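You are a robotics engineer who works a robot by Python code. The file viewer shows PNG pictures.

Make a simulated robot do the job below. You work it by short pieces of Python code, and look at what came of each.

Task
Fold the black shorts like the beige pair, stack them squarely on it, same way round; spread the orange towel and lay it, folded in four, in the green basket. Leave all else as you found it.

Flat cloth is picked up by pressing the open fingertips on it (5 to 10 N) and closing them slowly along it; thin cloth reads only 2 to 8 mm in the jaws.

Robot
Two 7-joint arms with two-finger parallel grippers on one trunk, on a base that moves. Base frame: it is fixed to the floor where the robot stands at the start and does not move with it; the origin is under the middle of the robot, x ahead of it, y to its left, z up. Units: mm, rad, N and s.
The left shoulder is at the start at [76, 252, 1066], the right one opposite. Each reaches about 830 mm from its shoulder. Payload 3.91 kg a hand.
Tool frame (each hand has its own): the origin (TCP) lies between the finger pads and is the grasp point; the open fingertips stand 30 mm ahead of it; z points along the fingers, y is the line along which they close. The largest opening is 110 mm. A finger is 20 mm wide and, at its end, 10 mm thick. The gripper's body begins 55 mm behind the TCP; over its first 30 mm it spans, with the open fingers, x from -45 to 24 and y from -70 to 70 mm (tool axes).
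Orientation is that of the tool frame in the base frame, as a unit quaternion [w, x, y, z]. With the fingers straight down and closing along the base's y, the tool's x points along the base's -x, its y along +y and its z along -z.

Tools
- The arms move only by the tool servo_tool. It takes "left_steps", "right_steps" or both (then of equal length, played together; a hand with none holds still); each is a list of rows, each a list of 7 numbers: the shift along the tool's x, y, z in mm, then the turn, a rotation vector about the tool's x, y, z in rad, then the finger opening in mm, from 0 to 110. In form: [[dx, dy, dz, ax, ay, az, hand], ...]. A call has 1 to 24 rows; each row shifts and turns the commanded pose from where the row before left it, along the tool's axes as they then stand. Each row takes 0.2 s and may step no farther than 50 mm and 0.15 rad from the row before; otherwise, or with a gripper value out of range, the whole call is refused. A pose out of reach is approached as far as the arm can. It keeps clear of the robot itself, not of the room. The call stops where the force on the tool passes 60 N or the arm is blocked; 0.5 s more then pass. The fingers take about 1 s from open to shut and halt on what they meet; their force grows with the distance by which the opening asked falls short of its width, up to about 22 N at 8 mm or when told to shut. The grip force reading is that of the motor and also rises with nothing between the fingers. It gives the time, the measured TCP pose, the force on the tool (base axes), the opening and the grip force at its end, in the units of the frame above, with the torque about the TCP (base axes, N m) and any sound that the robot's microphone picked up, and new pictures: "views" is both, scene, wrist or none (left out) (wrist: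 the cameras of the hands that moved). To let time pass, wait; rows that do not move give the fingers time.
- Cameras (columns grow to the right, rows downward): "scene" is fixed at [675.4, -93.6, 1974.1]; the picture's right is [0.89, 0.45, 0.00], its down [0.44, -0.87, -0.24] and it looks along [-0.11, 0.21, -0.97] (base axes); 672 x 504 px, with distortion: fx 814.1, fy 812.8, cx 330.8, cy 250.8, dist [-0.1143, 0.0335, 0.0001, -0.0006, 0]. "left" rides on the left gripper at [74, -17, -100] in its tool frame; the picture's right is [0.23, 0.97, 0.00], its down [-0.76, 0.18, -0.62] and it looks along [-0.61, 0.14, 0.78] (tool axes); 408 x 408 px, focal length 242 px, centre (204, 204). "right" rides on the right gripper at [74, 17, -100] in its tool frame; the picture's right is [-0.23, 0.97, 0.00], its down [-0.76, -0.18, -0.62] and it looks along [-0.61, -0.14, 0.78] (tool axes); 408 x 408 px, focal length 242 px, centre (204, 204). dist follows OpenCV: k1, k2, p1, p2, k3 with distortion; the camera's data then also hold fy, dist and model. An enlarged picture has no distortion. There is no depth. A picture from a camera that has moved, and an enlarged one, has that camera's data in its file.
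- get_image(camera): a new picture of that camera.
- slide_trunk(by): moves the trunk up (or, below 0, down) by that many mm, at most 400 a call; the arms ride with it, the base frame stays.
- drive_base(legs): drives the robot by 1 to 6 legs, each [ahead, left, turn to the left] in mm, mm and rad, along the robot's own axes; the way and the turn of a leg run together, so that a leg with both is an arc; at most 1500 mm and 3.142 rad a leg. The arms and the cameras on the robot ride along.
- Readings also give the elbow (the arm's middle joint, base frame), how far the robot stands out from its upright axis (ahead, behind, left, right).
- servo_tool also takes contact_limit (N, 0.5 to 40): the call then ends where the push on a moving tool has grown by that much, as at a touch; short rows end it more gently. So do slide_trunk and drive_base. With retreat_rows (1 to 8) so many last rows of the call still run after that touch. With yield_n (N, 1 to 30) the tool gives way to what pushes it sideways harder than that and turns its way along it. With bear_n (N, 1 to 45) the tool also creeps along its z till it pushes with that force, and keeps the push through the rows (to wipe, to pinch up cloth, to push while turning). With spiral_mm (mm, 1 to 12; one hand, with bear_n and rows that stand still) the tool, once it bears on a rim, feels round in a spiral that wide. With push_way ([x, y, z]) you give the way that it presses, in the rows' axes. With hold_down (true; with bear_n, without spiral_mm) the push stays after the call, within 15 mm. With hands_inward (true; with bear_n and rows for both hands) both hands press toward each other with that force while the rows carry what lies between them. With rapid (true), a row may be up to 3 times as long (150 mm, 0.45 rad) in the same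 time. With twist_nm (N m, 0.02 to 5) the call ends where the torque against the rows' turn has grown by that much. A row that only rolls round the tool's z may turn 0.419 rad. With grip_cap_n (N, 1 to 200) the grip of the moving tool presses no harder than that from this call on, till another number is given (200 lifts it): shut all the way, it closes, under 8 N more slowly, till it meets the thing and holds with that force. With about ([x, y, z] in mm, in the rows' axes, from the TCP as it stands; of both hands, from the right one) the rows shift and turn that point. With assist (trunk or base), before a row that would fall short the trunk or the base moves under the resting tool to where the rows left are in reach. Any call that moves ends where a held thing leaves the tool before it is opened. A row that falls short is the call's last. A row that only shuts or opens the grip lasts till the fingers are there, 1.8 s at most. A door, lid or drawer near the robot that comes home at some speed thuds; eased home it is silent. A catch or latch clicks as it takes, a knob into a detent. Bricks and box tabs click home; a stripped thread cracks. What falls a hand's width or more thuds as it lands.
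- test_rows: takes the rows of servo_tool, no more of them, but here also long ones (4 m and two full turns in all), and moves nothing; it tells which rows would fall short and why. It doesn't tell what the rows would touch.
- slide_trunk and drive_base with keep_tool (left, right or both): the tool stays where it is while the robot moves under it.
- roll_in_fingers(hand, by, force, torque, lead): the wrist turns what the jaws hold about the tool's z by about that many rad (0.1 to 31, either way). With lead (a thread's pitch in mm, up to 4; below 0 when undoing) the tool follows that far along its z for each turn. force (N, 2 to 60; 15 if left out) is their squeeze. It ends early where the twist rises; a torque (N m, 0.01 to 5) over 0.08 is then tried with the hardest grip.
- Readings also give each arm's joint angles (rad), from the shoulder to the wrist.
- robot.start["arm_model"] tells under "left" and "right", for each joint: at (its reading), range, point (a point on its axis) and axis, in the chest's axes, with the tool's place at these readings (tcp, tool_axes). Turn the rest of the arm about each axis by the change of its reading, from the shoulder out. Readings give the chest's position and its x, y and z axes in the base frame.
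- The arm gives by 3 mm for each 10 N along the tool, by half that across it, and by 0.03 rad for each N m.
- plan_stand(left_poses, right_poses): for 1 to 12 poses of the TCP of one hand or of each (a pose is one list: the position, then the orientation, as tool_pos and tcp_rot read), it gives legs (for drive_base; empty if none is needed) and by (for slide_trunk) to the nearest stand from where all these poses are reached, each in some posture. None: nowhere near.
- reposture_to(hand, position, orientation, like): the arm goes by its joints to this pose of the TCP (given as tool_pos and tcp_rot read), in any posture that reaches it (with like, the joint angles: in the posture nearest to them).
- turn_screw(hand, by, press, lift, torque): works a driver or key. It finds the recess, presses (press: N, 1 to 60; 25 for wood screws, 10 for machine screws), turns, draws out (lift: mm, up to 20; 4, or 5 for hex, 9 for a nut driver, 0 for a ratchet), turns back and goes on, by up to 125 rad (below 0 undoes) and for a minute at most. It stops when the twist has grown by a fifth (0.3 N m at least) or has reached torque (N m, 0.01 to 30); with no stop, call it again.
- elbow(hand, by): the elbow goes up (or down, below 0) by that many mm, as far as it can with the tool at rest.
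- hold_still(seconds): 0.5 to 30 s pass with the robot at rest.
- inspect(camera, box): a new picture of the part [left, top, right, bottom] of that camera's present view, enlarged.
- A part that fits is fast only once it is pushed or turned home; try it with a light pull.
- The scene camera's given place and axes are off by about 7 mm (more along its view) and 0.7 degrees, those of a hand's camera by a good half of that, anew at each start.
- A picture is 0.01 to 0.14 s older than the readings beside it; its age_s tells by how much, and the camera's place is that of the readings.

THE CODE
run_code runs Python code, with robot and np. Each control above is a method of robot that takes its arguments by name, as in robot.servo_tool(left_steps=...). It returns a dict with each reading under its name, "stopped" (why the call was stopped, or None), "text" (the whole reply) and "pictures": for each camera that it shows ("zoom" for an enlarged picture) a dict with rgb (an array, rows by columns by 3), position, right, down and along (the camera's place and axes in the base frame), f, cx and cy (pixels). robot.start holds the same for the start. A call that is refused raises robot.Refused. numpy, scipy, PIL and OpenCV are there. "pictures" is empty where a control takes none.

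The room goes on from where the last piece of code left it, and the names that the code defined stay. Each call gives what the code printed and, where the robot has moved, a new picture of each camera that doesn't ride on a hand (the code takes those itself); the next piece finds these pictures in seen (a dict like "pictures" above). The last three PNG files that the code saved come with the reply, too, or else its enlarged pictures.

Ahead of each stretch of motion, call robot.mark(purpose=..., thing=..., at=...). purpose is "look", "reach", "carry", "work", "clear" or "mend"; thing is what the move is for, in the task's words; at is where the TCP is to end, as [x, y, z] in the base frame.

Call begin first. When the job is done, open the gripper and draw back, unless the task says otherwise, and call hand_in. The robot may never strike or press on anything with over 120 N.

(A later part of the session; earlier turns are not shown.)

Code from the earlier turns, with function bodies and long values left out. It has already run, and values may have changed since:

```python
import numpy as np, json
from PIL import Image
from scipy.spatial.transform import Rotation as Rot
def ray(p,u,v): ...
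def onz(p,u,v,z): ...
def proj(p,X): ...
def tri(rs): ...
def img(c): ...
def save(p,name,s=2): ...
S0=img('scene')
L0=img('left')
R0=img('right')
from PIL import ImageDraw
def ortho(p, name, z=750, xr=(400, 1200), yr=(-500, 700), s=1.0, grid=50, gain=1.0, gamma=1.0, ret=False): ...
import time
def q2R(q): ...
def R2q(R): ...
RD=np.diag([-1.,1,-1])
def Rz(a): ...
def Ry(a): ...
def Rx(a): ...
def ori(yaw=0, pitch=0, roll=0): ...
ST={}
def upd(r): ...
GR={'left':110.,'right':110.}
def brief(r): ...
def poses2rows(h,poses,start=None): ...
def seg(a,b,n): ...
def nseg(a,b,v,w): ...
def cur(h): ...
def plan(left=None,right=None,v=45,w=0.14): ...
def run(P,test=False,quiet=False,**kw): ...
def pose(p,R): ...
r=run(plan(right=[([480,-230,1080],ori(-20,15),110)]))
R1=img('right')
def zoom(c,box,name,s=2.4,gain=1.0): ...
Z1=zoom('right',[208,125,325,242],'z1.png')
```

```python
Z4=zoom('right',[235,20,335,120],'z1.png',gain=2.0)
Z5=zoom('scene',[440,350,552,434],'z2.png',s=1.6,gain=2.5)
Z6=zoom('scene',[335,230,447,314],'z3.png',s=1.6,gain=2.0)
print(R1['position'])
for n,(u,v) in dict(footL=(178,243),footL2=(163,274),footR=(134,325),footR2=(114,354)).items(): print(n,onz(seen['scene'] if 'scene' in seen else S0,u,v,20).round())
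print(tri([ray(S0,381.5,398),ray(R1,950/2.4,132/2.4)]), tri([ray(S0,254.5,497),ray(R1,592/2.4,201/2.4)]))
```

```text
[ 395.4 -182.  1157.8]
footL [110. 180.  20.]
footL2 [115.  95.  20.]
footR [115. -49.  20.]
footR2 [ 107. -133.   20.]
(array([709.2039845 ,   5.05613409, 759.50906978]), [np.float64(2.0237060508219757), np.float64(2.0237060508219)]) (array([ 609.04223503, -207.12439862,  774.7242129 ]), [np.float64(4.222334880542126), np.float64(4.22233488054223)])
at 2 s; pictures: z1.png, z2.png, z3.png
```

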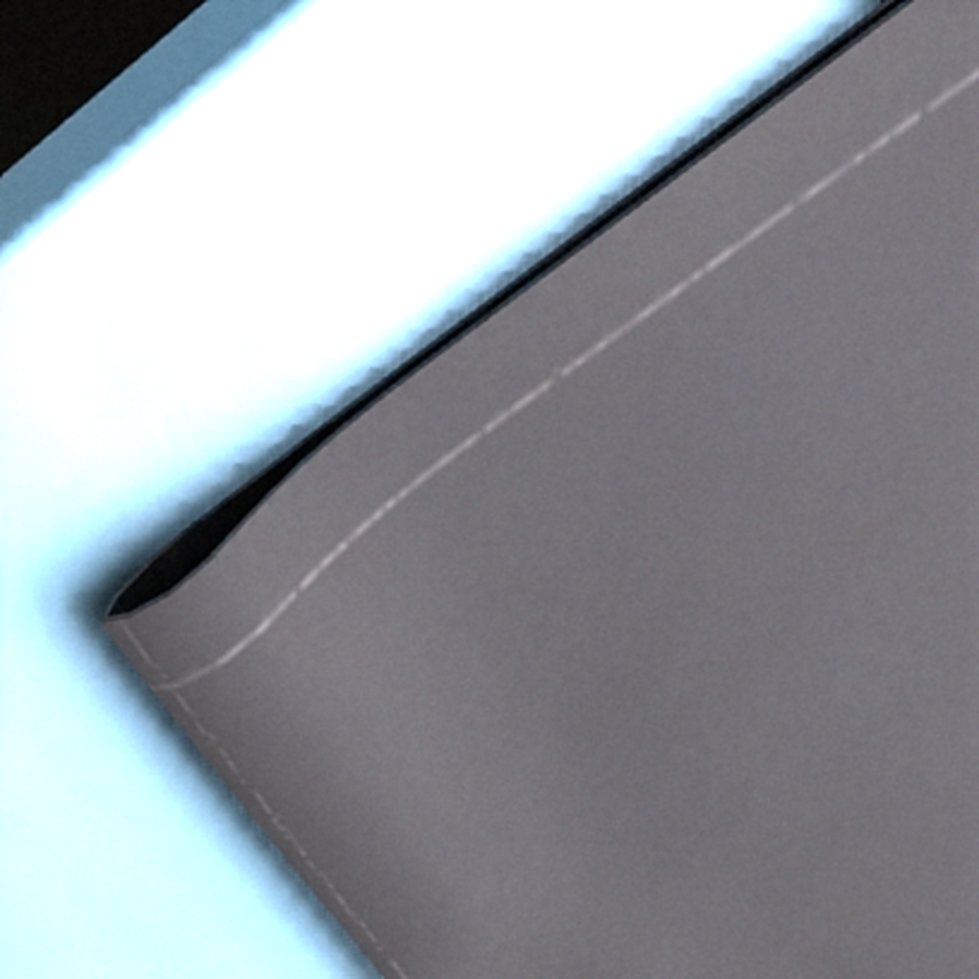

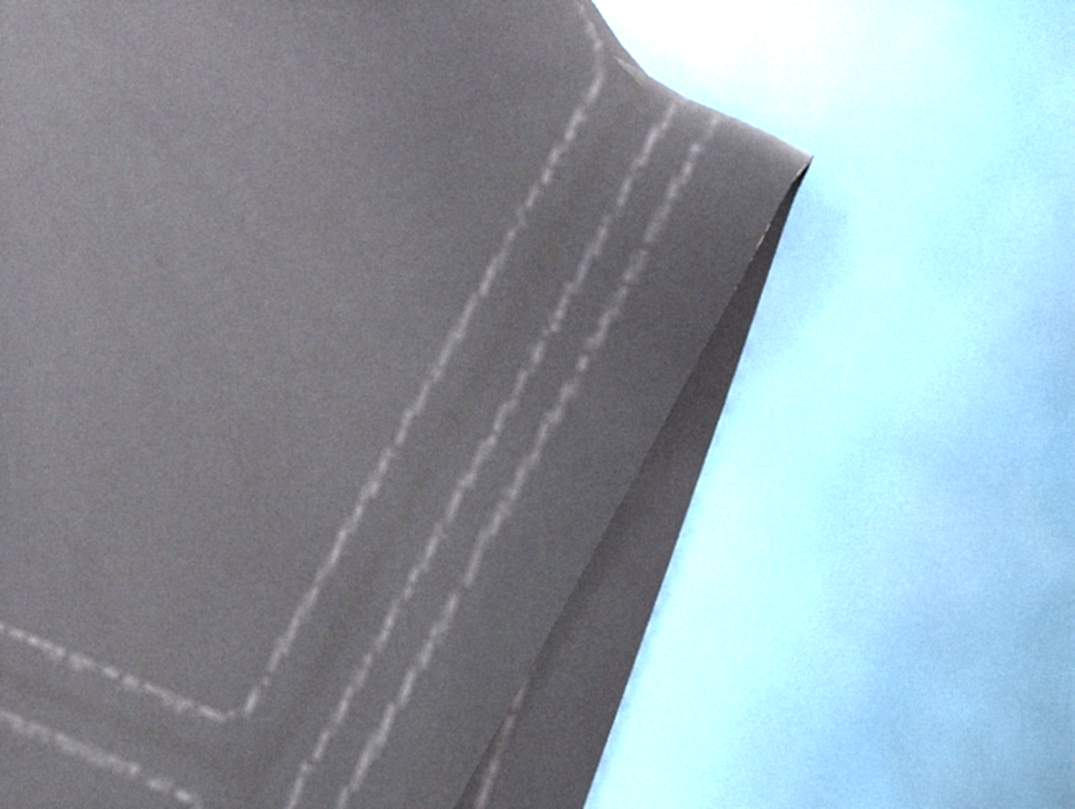

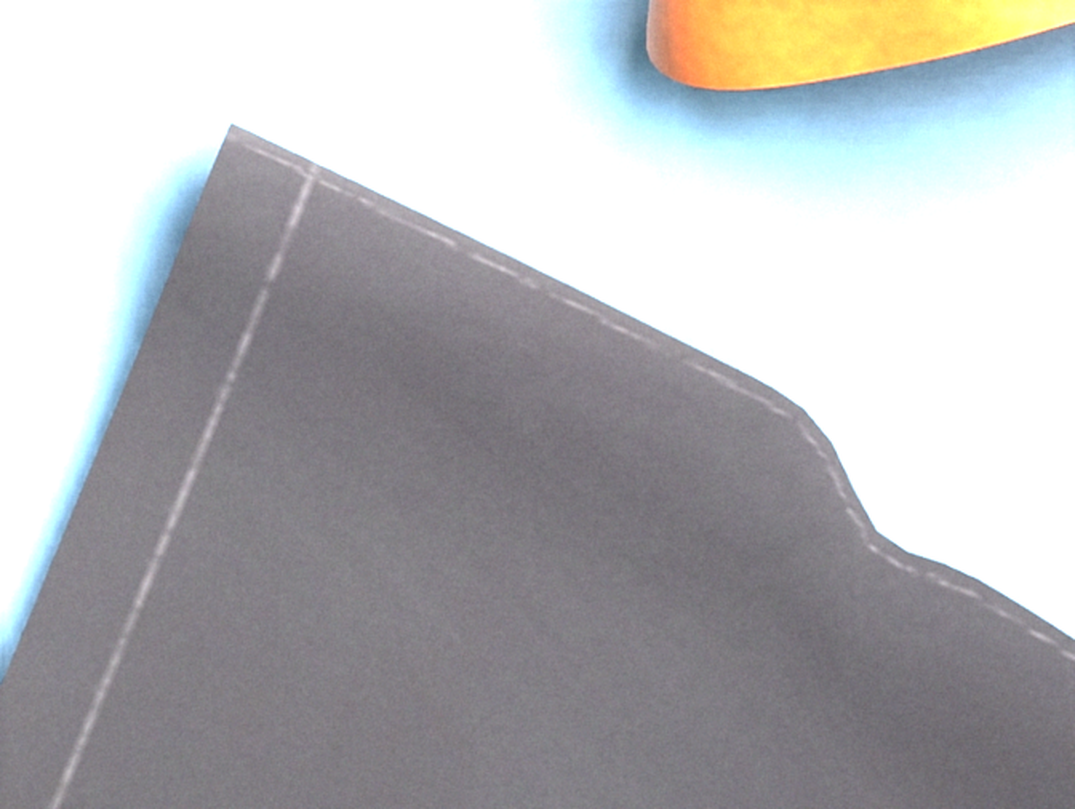

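```python
ZT=756.
YAW=4.5
U=np.array([np.cos(np.radians(YAW)),np.sin(np.radians(YAW)),0]);V=np.array([-U[1],U[0],0]);EZ=np.array([0,0,1.])
C=np.array([708,7,0.])
def W(u,v,h=0): return C+u*U+v*V+(ZT+h)*EZ
def uv(X): d=np.array(X,float)-C; return np.array([d@U,d@V,X[2]-ZT])
def tip(P,R,g): return (np.array(P,float)-30*R[:,2],R,g)
def virt(wps,stand):
    # express world waypoints as if the robot stood at stand (x,y,deg)
    x0,y0,h0=ST['r'].get('robot x, y, heading',[0,0,0])
    Q=Rz(np.degrees(h0)-stand[2])
    return [(Q@(np.array(p,float)-[stand[0],stand[1],0])+[x0,y0,0],Q@R,g) for p,R,g in wps]
def tst(left=None,right=None,stand=None,show=True):
    kw={}
    for h,w in(('left',left),('right',right)):
        if w: kw[h+'_steps']=poses2rows(h,virt(w,stand) if stand else w)
    r=robot.test_rows(**kw)
    if show: print(stand,r['text'][:700])
    return r
def foldpath(u,r,v0,tilt,pitch=0,yaw=0):
    pts=[(1,0,0),(0.6,0.6,0),(0,0.98,0.3),(-0.58,0.58,0.7),(-0.97,0.12,1)]
    w=[tip(W(u,v0,60),ori(YAW+yaw),36)]
    for a,b,t in pts: w.append(tip(W(u,a*r if a<1 else v0,b*r),ori(YAW+yaw,pitch*t,tilt*t),0))
    return w
near=foldpath(-100,174,192,35); far=foldpath(168,94,112,35,pitch=10)
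for stand in [(300,0,4.5),(350,0,4.5),(350,-60,4.5),(380,-40,4.5),(340,-120,15),(340,60,-10)]:
    print('L far'); tst(left=far,right=near,stand=stand)
    print('R far'); tst(left=near,right=far,stand=stand)
```

```text
L far
(300, 0, 4.5) left hand would fall short: row 5, 6 (row 5: the arm would meet the robot's body; short by 35.0 mm and 0.122 rad; no clear posture reaches the last pose from here; it does with the base 0.0 mm ahead and -200.0 to the left; with assist the robot looks for a place from which the rows are in reach)
right hand would fall short: row 1, 5, 6 (row 1: the arm would meet the robot's body; short by 19.0 mm and 0.017 rad; another posture of the arm reaches the last pose; with assist the robot looks for a place from which the rows are in reach)
R far
(300, 0, 4.5) left hand would fall short: row 1, 2, 5, 6 (row 1: joint 4 at its end (1 is at the shoulder); short by 44.0 mm and 0.0 rad; no clear posture reaches the last pose from here; it does with the base 0.0 mm ahead and -200.0 to the left; with assist the robot looks for a place from which the rows are in reach)
L far
(350, 0, 4.5) left hand would fall short: row 5, 6 (row 5: the arm would meet the robot's body; short by 15.0 mm and 0.052 rad; no clear posture reaches the last pose from here; it does with the base 0.0 mm ahead and -100.0 to the left; it does with the tool turned by [-0.524, 0.0, -0.087] rad about the base axes; with assist the robot looks for a place from which the rows are in reach)
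right hand would fall short: row 1, 2, 4, 5, 6 (row 1: the arm would meet the robot's body; short by 47.0 mm and 0.035 rad; the last pose is in reach with the trunk moved by 100.0 mm; with assist the robot looks for a place from which the rows are in reach)
R far
(350, 0, 4.5) left hand would fall short: row 1, 2, 3, 4, 5, 6 (row 1: joint 4 at its end (1 is at the shoulder); short by 124.0 mm and 0.0 rad; no clear posture reaches the last pose from here; it does with the base 0.0 mm ahead and -200.0 to the left; with assist the robot looks for a place from which the rows are in reach)
L far
(350, -60, 4.5) left hand would fall short: row 6 (row 6: the arm would meet the robot's body; short by 30.0 mm and 0.105 rad; no clear posture reaches the last pose from here; it does with the base 0.0 mm ahead and -100.0 to the left; it does with the tool turned by [-0.262, 0.0, -0.052] rad about the base axes; with assist the robot looks for a place from which the rows are in reach)
right hand would fall short: row 1, 2, 3, 4, 5, 6 (row 1: the arm would meet the robot's body; short by 113.0 mm and 0.087 rad; the last pose is in reach with the trunk moved by 100.0 mm; with assist the robot looks for a place from which the rows are in reach)
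R far
(350, -60, 4.5) left hand would fall short: row 1, 2, 3, 4, 5, 6 (row 1: joint 4 at its end (1 is at the shoulder); short by 98.0 mm and 0.0 rad; no clear posture reaches the last pose from here; it does with the base 0.0 mm ahead and -100.0 to the left; it does with the tool turned by [-0.524, 0.0, 0.0] rad about the base axes; with assist the robot looks for a place from which the rows are in reach)
right hand would fall short: row 1, 2 (row 1: the arm would meet the robot's body; short by 20.0 mm and 0.017 rad; another posture of the arm reaches the last pose; with assist the robot looks for a place from which the rows are in reach)
L far
(380, -40, 4.5) left hand would fall short: row 5, 6 (row 5: the arm would meet the other arm; short by 12.0 mm and 0.035 rad; no clear posture reaches the last pose from here; it does with the base 0.0 mm ahead and -100.0 to the left; it does with the tool turned by [-0.262, 0.0, -0.052] rad about the base axes; with assist the robot looks for a place from which the rows are in reach)
right hand would fall short: row 1, 2, 3, 4, 5, 6 (row 1: the arm would meet the robot's body; short by 105.0 mm and 0.087 rad; the last pose is in reach with the trunk moved by 100.0 mm; with assist the robot looks for a place from which the rows are in reach)
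R far
(380, -40, 4.5) left hand would fall short: row 1, 2, 3, 4, 5, 6 (row 1: joint 4 at its end (1 is at the shoulder); short by 135.0 mm and 0.0 rad; no clear posture reaches the last pose from here; it does with the base -141.0 mm ahead and -141.0 to the left; with assist the robot looks for a place from which the rows are in reach)
L far
(340, -120, 15) left hand would fall short: row 6 (row 6: the arm would meet the robot's body; short by 61.0 mm and 0.175 rad; no clear posture reaches the last pose from here; it does with the base 0.0 mm ahead and -100.0 to the left; it does with the tool turned by [-0.192, -0.122, -0.14] rad about the base axes; with assist the robot looks for a place from which the rows are in reach)
right hand would fall short: row 1, 2, 3, 4, 5, 6 (row 1: the arm would meet the robot's body; short by 98.0 mm and 0.07 rad; the last pose is in reach with the trunk moved by 100.0 mm; with assist the robot looks for a place from which the rows are in reach)
R far
(340, -120, 15) left hand would fall short: row 1, 3, 4, 5, 6 (row 1: joint 4 at its end (1 is at the shoulder); short by 11.0 mm and 0.017 rad; no clear posture reaches the last pose from here; it does with the base 0.0 mm ahead and -100.0 to the left and the trunk moved by 150.0; it does with the tool turned by [-0.524, 0.087, 0.0] rad about the base axes; with assist the robot looks for a place from which the rows are in reach)
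L far
(340, 60, -10) left hand would fall short: row 6 (row 6: the arm would meet the robot's body; short by 39.0 mm and 0.122 rad; no clear posture reaches the last pose from here; it does with the base 100.0 mm ahead and 0.0 to the left; it does with the tool turned by [-0.122, -0.192, -0.14] rad about the base axes; with assist the robot looks for a place from which the rows are in reach)
right hand would fall short: row 1, 2, 3, 4 (row 1: the arm would meet the robot's body; short by 47.0 mm and 0.052 rad; another posture of the arm reaches the last pose; with assist the robot looks for a place from which the rows are in reach)
R far
(340, 60, -10) left hand would fall short: row 1, 2, 3, 4, 5, 6 (row 1: joint 4 at its end (1 is at the shoulder); short by 154.0 mm and 0.14 rad; no clear posture reaches the last pose from here; it does with the base 0.0 mm ahead and -200.0 to the left; with assist the robot looks for a place from which the rows are in reach)
right hand would fall short: row 1, 2 (row 1: the arm would meet the robot's body; short by 20.0 mm and 0.035 rad; another posture of the arm reaches the last pose; with assist the robot looks for a place from which the rows are in reach)
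at 2 s; pictures: scene
```

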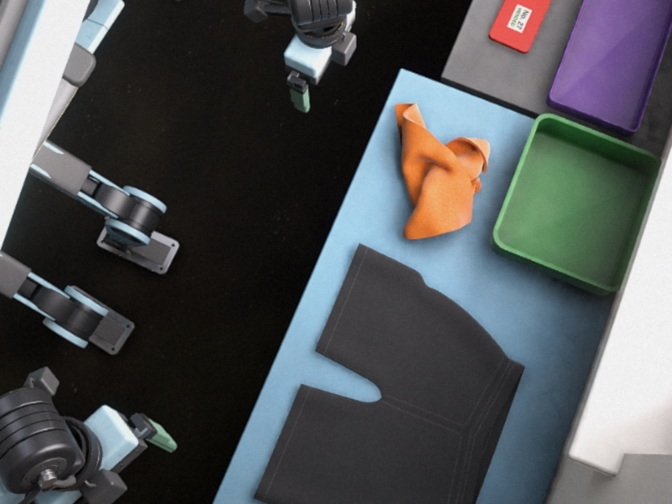

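```python
import re,itertools
def short(r):
    t=r['text']
    if 'every row is in reach' in t: return 0,''
    m=re.findall(r'(left|right) hand would fall short: row ([\d, ]+) \(row \d+: ([^;]*); short by ([\d.]+) mm and ([\d.]+) rad',t)
    return sum(float(a[3])+200*float(a[4])+10*len(a[1].split(',')) for a in m) or 999,[(a[0],a[1],a[2][-22:],a[3],a[4]) for a in m]
t0=time.time();res=[]
near=foldpath(-100,174,192,25); far=foldpath(168,94,112,25,pitch=15)
for st in itertools.product([260,300,340],[-180,-100,-20,60,140],[-30,-12,4.5,20,35]):
    a='L' if st[2]<4.5 else 'R' if st[2]>4.5 else 'LR'
    for k in a:
        r=tst(left=far if k=='L' else near,right=near if k=='L' else far,stand=st,show=False)
        res.append((short(r)[0],st,k,short(r)[1]))
    if time.time()-t0>100: print('cut',st); break
res.sort(key=lambda x:x[0])
for x in res[:20]: print(x)
print(time.time()-t0)
```

```text
(28.4, (340, 140, -12), 'L', [('left', '5, 6', " meet the robot's body", '5.0', '0.017')])
(44.0, (260, 60, 35), 'R', [('left', '3, 4, 5, 6', " meet the robot's body", '4.0', '0.0')])
(47.4, (300, 140, -12), 'L', [('left', '5, 6', " meet the robot's body", '17.0', '0.052')])
(48.0, (260, -100, 20), 'R', [('left', '5, 6', " meet the robot's body", '21.0', '0.035')])
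(51.4, (340, -100, 20), 'R', [('left', '4, 5, 6', " meet the robot's body", '18.0', '0.017')])
(56.0, (340, 60, 35), 'R', [('left', '3, 4, 5, 6', " meet the robot's body", '16.0', '0.0')])
(58.0, (300, -100, 20), 'R', [('left', '5, 6', " meet the robot's body", '31.0', '0.035')])
(59.0, (340, -180, 35), 'R', [('left', '5, 6', " meet the robot's body", '32.0', '0.035')])
(60.4, (260, 60, 4.5), 'L', [('left', '4, 5, 6', " meet the robot's body", '20.0', '0.052')])
(63.0, (340, -100, 35), 'R', [('left', '4, 5, 6', " meet the robot's body", '26.0', '0.035')])
(69.4, (300, -180, 35), 'R', [('left', '5, 6', " meet the robot's body", '39.0', '0.052')])
(71.0, (340, 140, 20), 'R', [('left', '3, 4, 5, 6', " meet the robot's body", '31.0', '0.0')])
(74.0, (260, 140, 4.5), 'L', [('left', '3, 4, 5, 6', " meet the robot's body", '34.0', '0.0')])
(77.0, (260, 140, -12), 'L', [('left', '5, 6', " meet the robot's body", '36.0', '0.105')])
(77.0, (260, 140, 4.5), 'R', [('left', '4, 5, 6', " meet the robot's body", '40.0', '0.035')])
(82.0, (300, 60, -12), 'L', [('right', '1, 2', " meet the robot's body", '48.0', '0.07')])
(84.0, (260, -180, 35), 'R', [('left', '5, 6', " meet the robot's body", '50.0', '0.07')])
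(85.4, (300, 140, 4.5), 'R', [('left', '4, 5, 6', " meet the robot's body", '45.0', '0.052')])
(92.4, (300, 60, 20), 'R', [('left', '4, 5, 6', " meet the robot's body", '52.0', '0.052')])
(93.4, (260, 60, 20), 'R', [('left', '4, 5, 6', " meet the robot's body", '53.0', '0.052')])
31.371002912521362
at 2 s; pictures: scene
```

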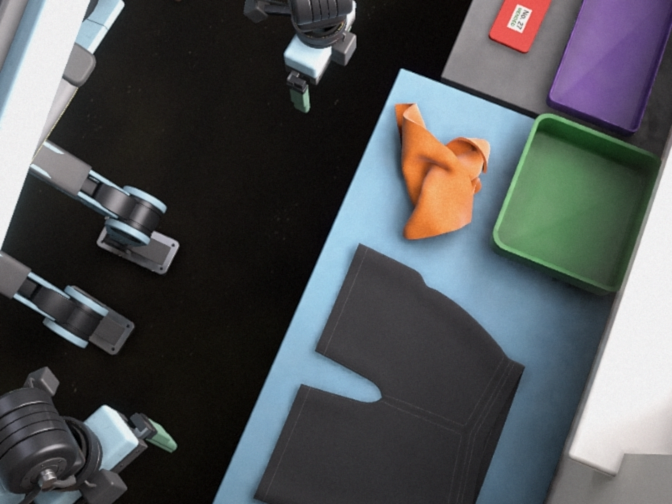

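```python
def ps(left=None,right=None):
    kw={}
    if left: kw['left_poses']=[pose(p,R) for p,R,g in left]
    if right: kw['right_poses']=[pose(p,R) for p,R,g in right]
    r=robot.plan_stand(**kw); return r['text'].replace('\n',' ')
for tilt in(0,20,35):
    near=foldpath(-100,174,192,tilt); far=foldpath(168,94,112,tilt,pitch=15)
    print(tilt,'L far',ps(far,near)); print(tilt,'R far',ps(near,far))
near=foldpath(-100,174,192,25); far=foldpath(168,94,112,25,pitch=15)
res=[]
for st in itertools.product([280,320,360],[-120,-60,0,60,120],[-15,-5,4.5,15,25]):
    for k in ('L' if st[2]<4.5 else 'R' if st[2]>4.5 else 'LR'):
        dn=lambda w:[(p-[0,0,80],R,g) for p,R,g in w]
        r=tst(left=dn(far if k=='L' else near),right=dn(near if k=='L' else far),stand=st,show=False)
        res.append((short(r)[0],st,k,short(r)[1]))
res.sort(key=lambda x:x[0])
for x in res[:12]: print(x)
```

```text
0 L far legs: [[375.0, 150.0, 0.0], [0.0, 0.0, -0.524]] by: 100.0
0 R far legs: [[375.0, -75.0, 0.0], [0.0, 0.0, 0.262]] by: 100.0
20 L far legs: [[375.0, 150.0, 0.0], [0.0, 0.0, -0.524]] by: 100.0
20 R far legs: None by: None
35 L far legs: None by: None
35 R far legs: None by: None
(37.0, (280, 60, -5), 'L', [('left', '5, 6', " meet the robot's body", '10.0', '0.035')])
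(37.0, (320, 0, 25), 'R', [('left', '4, 5, 6', " meet the robot's body", '7.0', '0.0')])
(38.0, (280, 120, 4.5), 'R', [('left', '4, 5, 6', " meet the robot's body", '8.0', '0.0')])
(42.4, (280, 0, 25), 'R', [('left', '4, 5, 6', " meet the robot's body", '9.0', '0.017')])
(44.4, (280, 60, 15), 'R', [('left', '4, 5, 6', " meet the robot's body", '11.0', '0.017')])
(44.4, (320, 60, 15), 'R', [('left', '4, 5, 6', " meet the robot's body", '11.0', '0.017')])
(47.0, (320, -120, 25), 'R', [('left', '5, 6', " meet the robot's body", '20.0', '0.035')])
(47.0, (360, -120, 25), 'R', [('left', '5, 6', " meet the robot's body", '20.0', '0.035')])
(48.4, (320, 120, 4.5), 'R', [('left', '4, 5, 6', " meet the robot's body", '15.0', '0.017')])
(51.0, (360, 120, -15), 'L', [('left', '6', " meet the robot's body", '27.0', '0.07')])
(54.0, (280, -60, 15), 'R', [('left', '5, 6', " meet the robot's body", '27.0', '0.035')])
(54.0, (320, -60, 15), 'R', [('left', '5, 6', " meet the robot's body", '27.0', '0.035')])
at 2 s; pictures: scene
```

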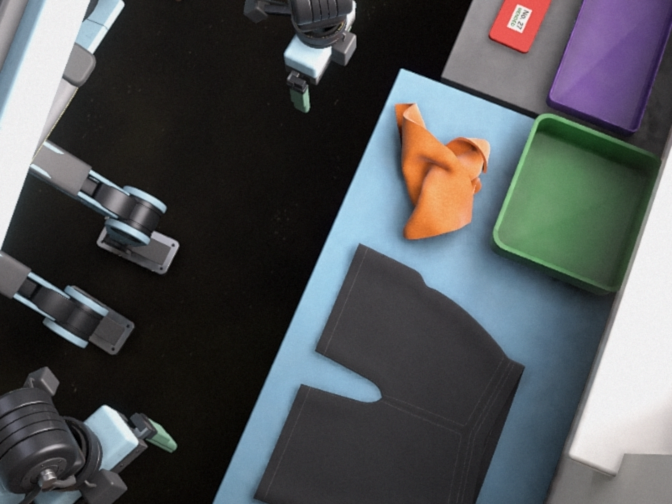

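```python
near=foldpath(-100,174,192,35); far=foldpath(168,94,112,35,pitch=10)
for k in 'LR':
  for x,hd in [(260,4.5),(290,4.5),(320,4.5),(300,-10),(300,15)]:
    A=[];B=[]
    for y in range(-240,200,40):
        l,r_=(far,near) if k=='L' else (near,far)
        if y>-90 and short(tst(left=l[:4],right=r_[:4],stand=(x,y,hd),show=False))[0]==0: A.append(y)
        if y<90 and short(tst(left=l[3:],right=r_[3:],stand=(x,y,hd),show=False))[0]==0: B.append(y)
    print(k,x,hd,'A',A,'B',B)
```

```text
L 260 4.5 A [0] B [-200, -160]
L 290 4.5 A [0, 40] B [-200, -160]
L 320 4.5 A [] B [-200, -160]
L 300 -10 A [120, 160] B [-80, -40, 0]
L 300 15 A [-40] B [-240]
R 260 4.5 A [40, 80] B []
R 290 4.5 A [0, 40, 80] B [-160]
R 320 4.5 A [] B [-160]
R 300 -10 A [160] B []
R 300 15 A [-80, -40, 0] B [-240]
at 2 s; pictures: scene
```

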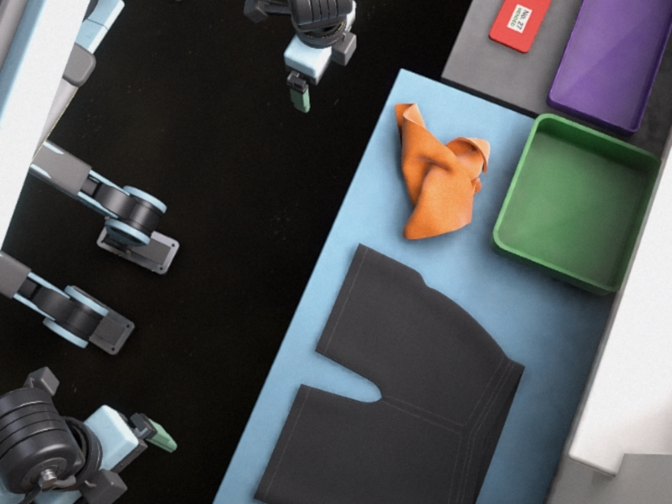

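```python
robot.mark(purpose='reach',thing='black shorts',at=[782,-162,1080])
r=upd(robot.drive_base(legs=[[286,18,0.076]])); brief(r)
R2=img('right'); L2=img('left'); S2=img('scene'); save(R2,'r1.png',2.4); save(L2,'l1.png',2.4)
ortho(R2,'o.png',z=790,xr=(700,1100),yr=(-520,0),s=2)
```

```text
t 4.3 stopped None
  left [674.4, 415.2, 947.5] z [ 0.   -0.01 -1.  ] y [-0.06  1.   -0.01] F [0.3, -0.1, -0.3] w 110.0 gf 0.0 elb [434.0, 605.1, 1087.0] q [2.313, 1.307, -1.541, 2.124, 1.726, -1.714, 0.826]
  right [777.0, -170.0, 1080.1] z [ 0.25 -0.07 -0.97] y [0.28 0.96 0.  ] F [0.1, -0.3, -0.2] w 110.0 gf 0.1 elb [618.9, -425.9, 1163.1] q [2.513, 0.82, -1.415, 1.946, 1.716, -1.854, 1.478]
   trunk travel left (down, up): [-328.0, 186.0] | robot x, y, heading: [282.5, 28.1, 0.067] | stands out: [520.0, 310.0, 630.0, 540.0] | chest position: [342.1, 31.4, 1076.2]
at 4 s; pictures: scene, r1.png, l1.png, o.png
```

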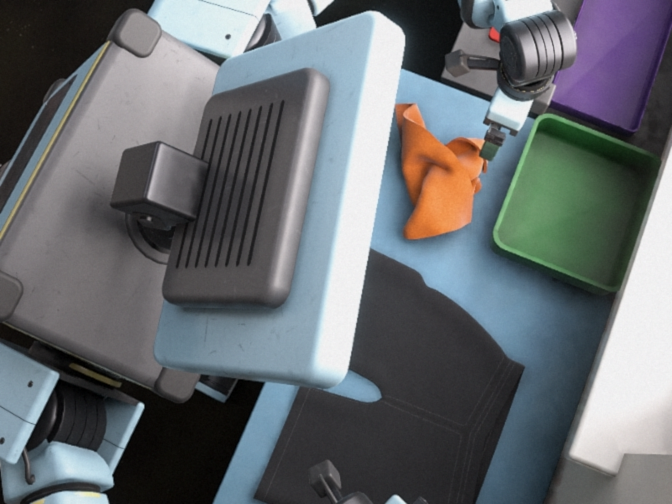

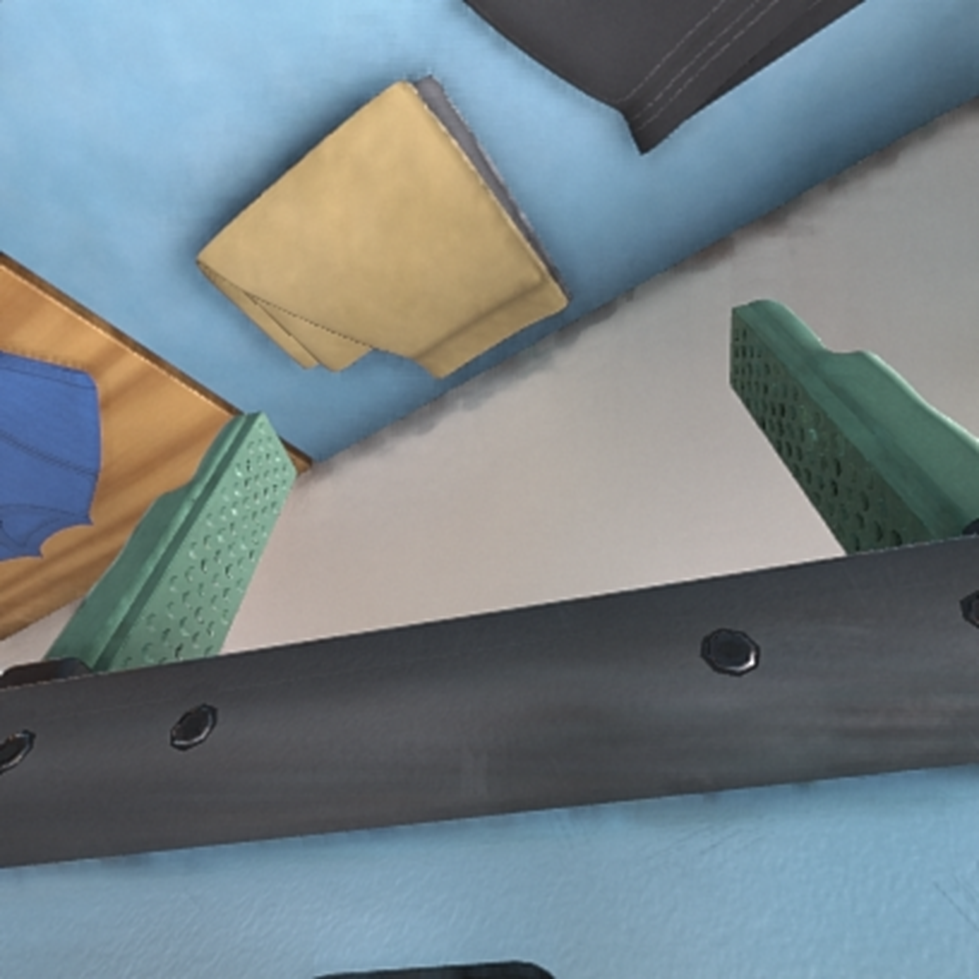

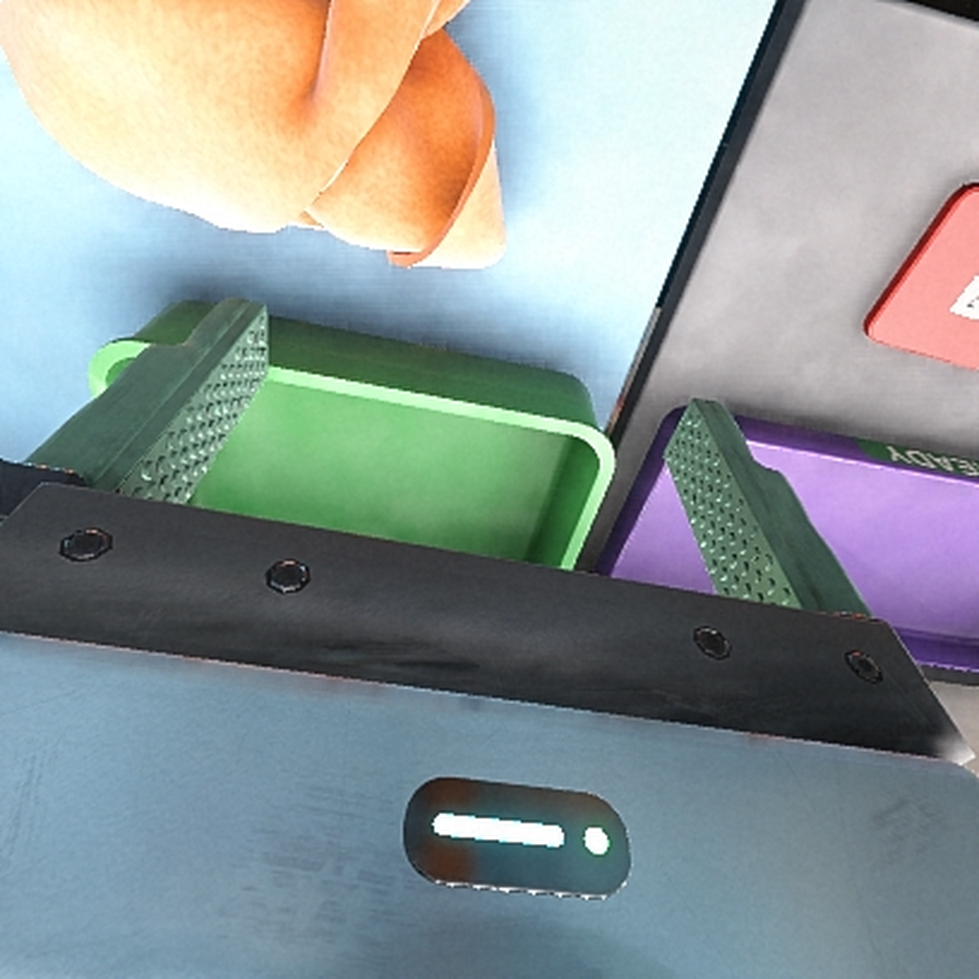

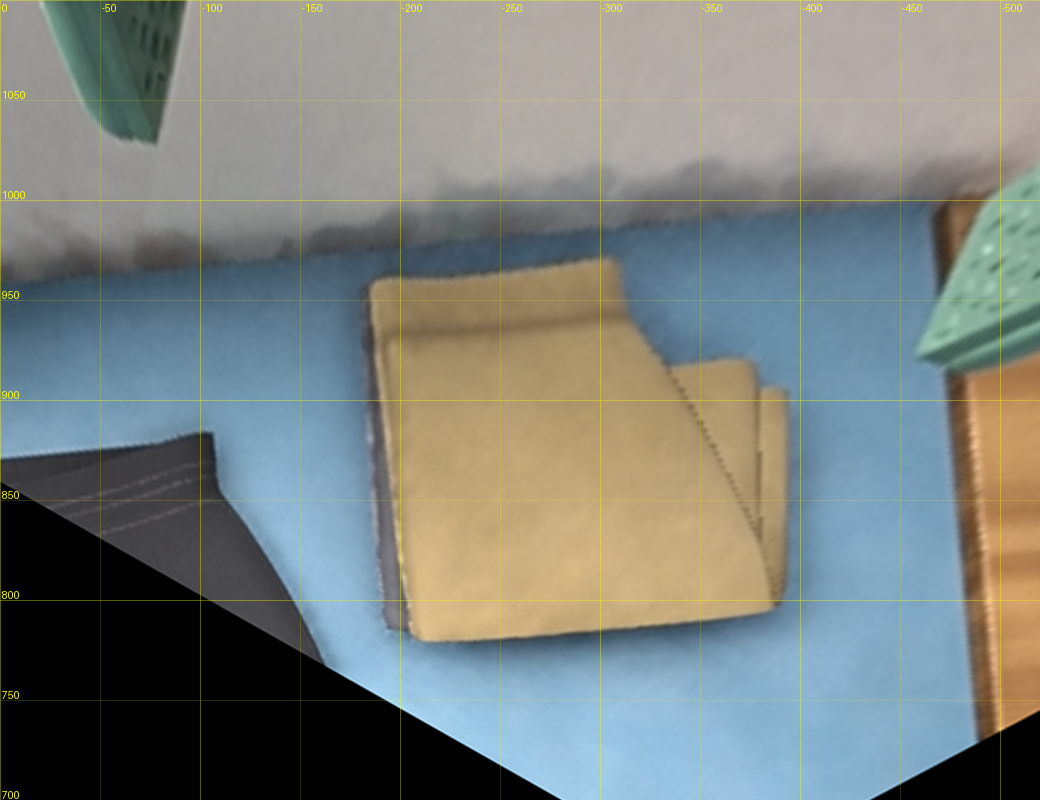

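```python
ZB=zoom('right',[75,15,245,185],'z1.png',gain=1.2)
ZB2=zoom('right',[75,90,165,180],'z2.png',gain=1.5)
ZB3=zoom('right',[160,75,250,165],'z3.png',gain=1.5)
k=2.4
pairs={'nearL':((668,287),(403,82)),'nearR':((68,598),(198,261)),'farL':((905,607),(568,301)),'farR':((545,763),(440,378)),'diag':((152,638),(246,291)),'hemX':((400,715),(374,348)),'hemR1':((295,763),(335,371)),'hemR2':((225,759),(306,367)),'darkNL':((706,245),(431,74)),'tableFR':((140,922),(314,461))}
for n,(a,b) in pairs.items():
    X,e=tri([ray(Z1,a[0]/k,a[1]/k),ray(R2,b[0]/k,b[1]/k)]); print(n,X.round(1),np.round(e,1))
print('basket rim',tri([ray(S0,495,240),ray(L2,90/k,365/k)]))
print('towel corner',onz(S0,370+735/1.6/4.48*0+0,200,760))
```

```text
nearL [ 777.5 -204.1  807.5] [0.2 0.2]
nearR [ 794.3 -378.6  806. ] [1.9 1.9]
farL [ 946.3 -183.1  806.4] [1.4 1.4]
farR [ 958.8 -298.6  807.4] [0.9 0.9]
diag [ 825.4 -369.   806. ] [1.4 1.4]
hemX [ 910.4 -327.2  803.3] [1.3 1.3]
hemR1 [ 910.2 -364.   806.8] [0.6 0.6]
hemR2 [ 896.7 -381.6  805. ] [0.9 0.9]
darkNL [ 785.9 -192.7  792.1] [0.2 0.2]
tableFR [ 996.5 -465.8  790.6] [0.3 0.3]
basket rim (array([750.1566243 , 274.73514606, 840.59624822]), [np.float64(3.6180902140980695), np.float64(3.618090214098016)])
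towel corner [557.28023114 273.26133012 760.        ]
at 4 s; pictures: z1.png, z2.png, z3.png
```

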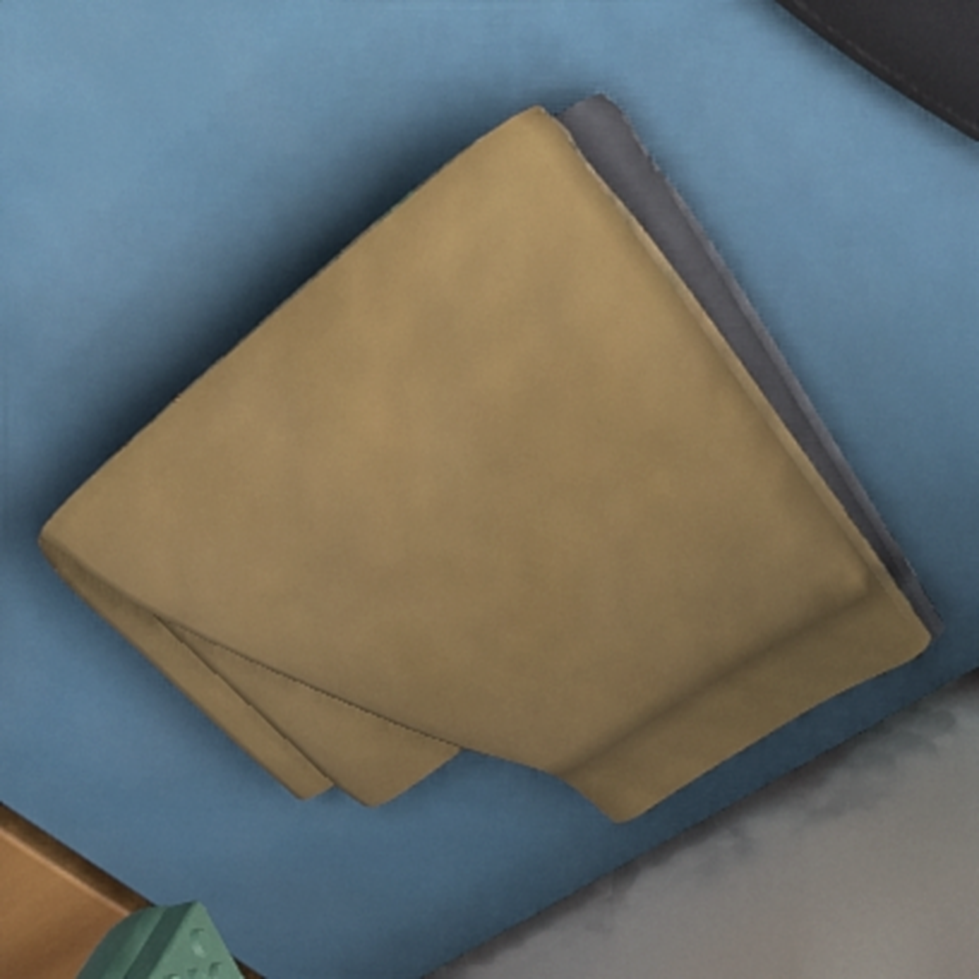

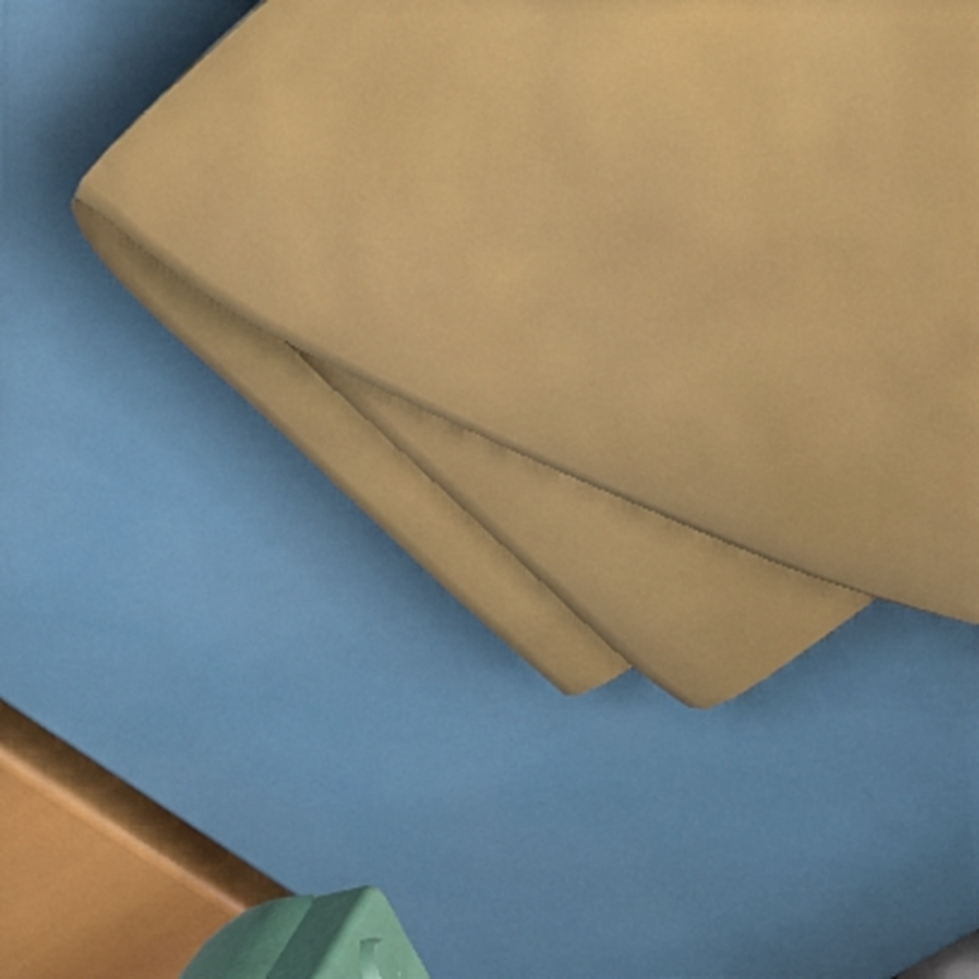

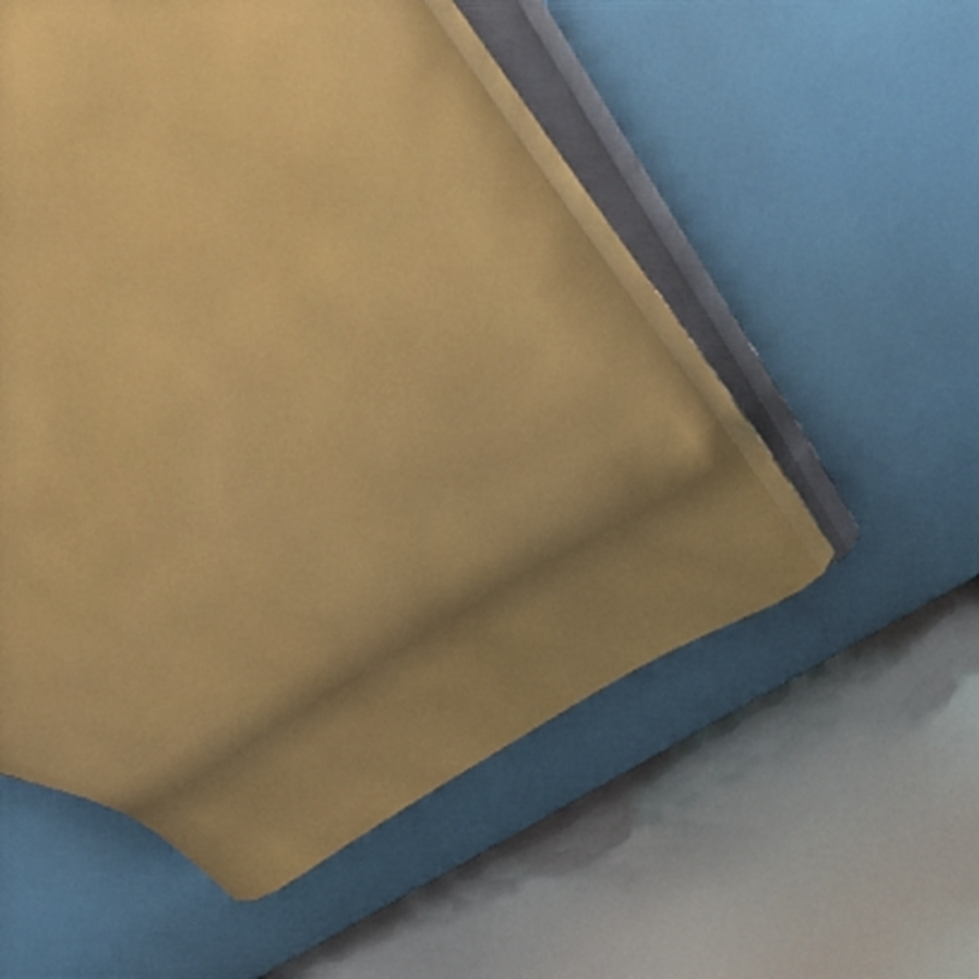

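```python
ZT=778.
LM={'hemL':(360.5,243.5),'hemLi':(315.5,351),'hemRi':(301,384.5),'hemR':(254.5,497),'crotch':(381.5,398),'waistL':(524.5,366.5)}
for n,(u,v) in LM.items(): print(n,onz(S0,u,v,ZT+2).round(1))
print('R1 crotch',onz(R1,950/2.4,132/2.4,ZT+2).round(1),'hemR',onz(R1,592/2.4,201/2.4,ZT+2).round(1),'R2 waistR',onz(R2,642/2.4,154/2.4,ZT+2).round(1))
C=np.array([702,4,0.])
for n,(u,v) in LM.items(): print(n,uv(onz(S0,u,v,ZT+2)).round(1))
print(uv(onz(R2,642/2.4,154/2.4,ZT+2)).round(1))
hl=tip(W(166,110,70),ori(YAW),38); hr=tip(W(-94,188,70),ori(YAW),38)
midl=((ST['left'][0]+hl[0])/2+[0,0,25],ori(YAW),74); midr=(np.array([680,20,985.]),ori(-6,7),74)
P=plan(left=[midl,hl],right=[midr,hr])
run(P,test=True)
```

```text
hemL [577.  198.8 780. ]
hemLi [590.9  22.8 780. ]
hemRi [594.6 -30.4 780. ]
hemR [ 609.3 -202.4  780. ]
crotch [707.7   5.2 780. ]
waistL [876.  141.1 780. ]
R1 crotch [693.8  -6.3 780. ] hemR [ 606.4 -211.   780. ] R2 waistR [ 889.7 -104.5  780. ]
hemL [-109.3  204.     2. ]
hemLi [-109.2   27.4    2. ]
hemRi [-109.8  -25.9    2. ]
hemR [-108.7 -198.5    2. ]
crotch [5.8 0.7 2. ]
waistL [184.2 123.    2. ]
[ 178.6 -122.9    2. ]
11 rows: every row is in reach
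at 4 s; pictures: scene
```

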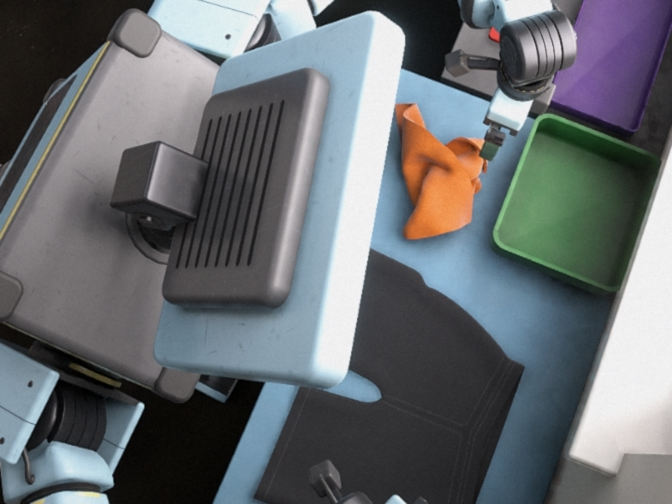

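```python
robot.mark(purpose='reach',thing='black shorts',at=[float(x) for x in hl[0].round()])
r=run(P)
def overlay(p,name,pts,s=2.4,gain=1.0):
    im=Image.fromarray((np.clip(p['rgb']/255*gain,0,1)*255).astype(np.uint8)); im=im.resize((int(im.width*s),int(im.height*s)),Image.LANCZOS); d=ImageDraw.Draw(im)
    for q in pts:
        q=np.atleast_2d(q); w=(proj(p,q)+0.5)*s
        if len(w)==1: d.ellipse([w[0,0]-3,w[0,1]-3,w[0,0]+3,w[0,1]+3],outline=(255,0,0))
        else: d.line([tuple(x) for x in w],fill=(255,0,0),width=1)
    im.save(name)
def tiprects(P,R,g):
    out=[]
    for s_ in(1,-1):
        out.append(np.array([P+R@np.array([a,s_*(g/2+b),0]) for a,b in[(-10,0),(10,0),(10,10),(-10,10),(-10,0)]]))
    return out
L3=img('left');R3=img('right')
overlay(L3,'l1.png',tiprects(W(166,110,2),ori(YAW),38)+tiprects(ST['left'][0]+30*ST['left'][1][:,2],ST['left'][1],38))
overlay(R3,'r1.png',tiprects(W(-94,188,2),ori(YAW),38)+tiprects(ST['right'][0]+30*ST['right'][1][:,2],ST['right'][1],38))
```

```text
t 7.0 stopped None
  left [858.4, 127.0, 878.1] z [ 0. -0. -1.] y [-0.08  1.   -0.  ] F [0.1, 0.1, -0.1] w 37.9 gf 0.0 elb [666.0, 368.0, 1075.0] q [2.176, 0.278, -1.621, 1.34, 1.621, -1.539, 1.068]
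  right [593.3, 184.0, 877.7] z [-0. -0. -1.] y [-0.08  1.   -0.  ] F [0.1, -0.2, 0.3] w 37.9 gf 0.1 elb [688.9, -106.9, 1100.0] q [2.257, -0.183, -1.644, 1.744, 1.676, -1.459, 1.906]
   left joints allow a turn about the tool's z of: [4.014, -1.92] | right joints allow a turn about the tool's z of: [1.047, -4.887] | trunk travel left (down, up): [-328.0, 186.0] | robot x, y, heading: [282.8, 28.2, 0.067] | stands out: [630.0, 310.0, 380.0, 320.0] | chest position: [342.2, 31.9, 1073.2]
at 7 s; pictures: scene, l1.png, r1.png
```

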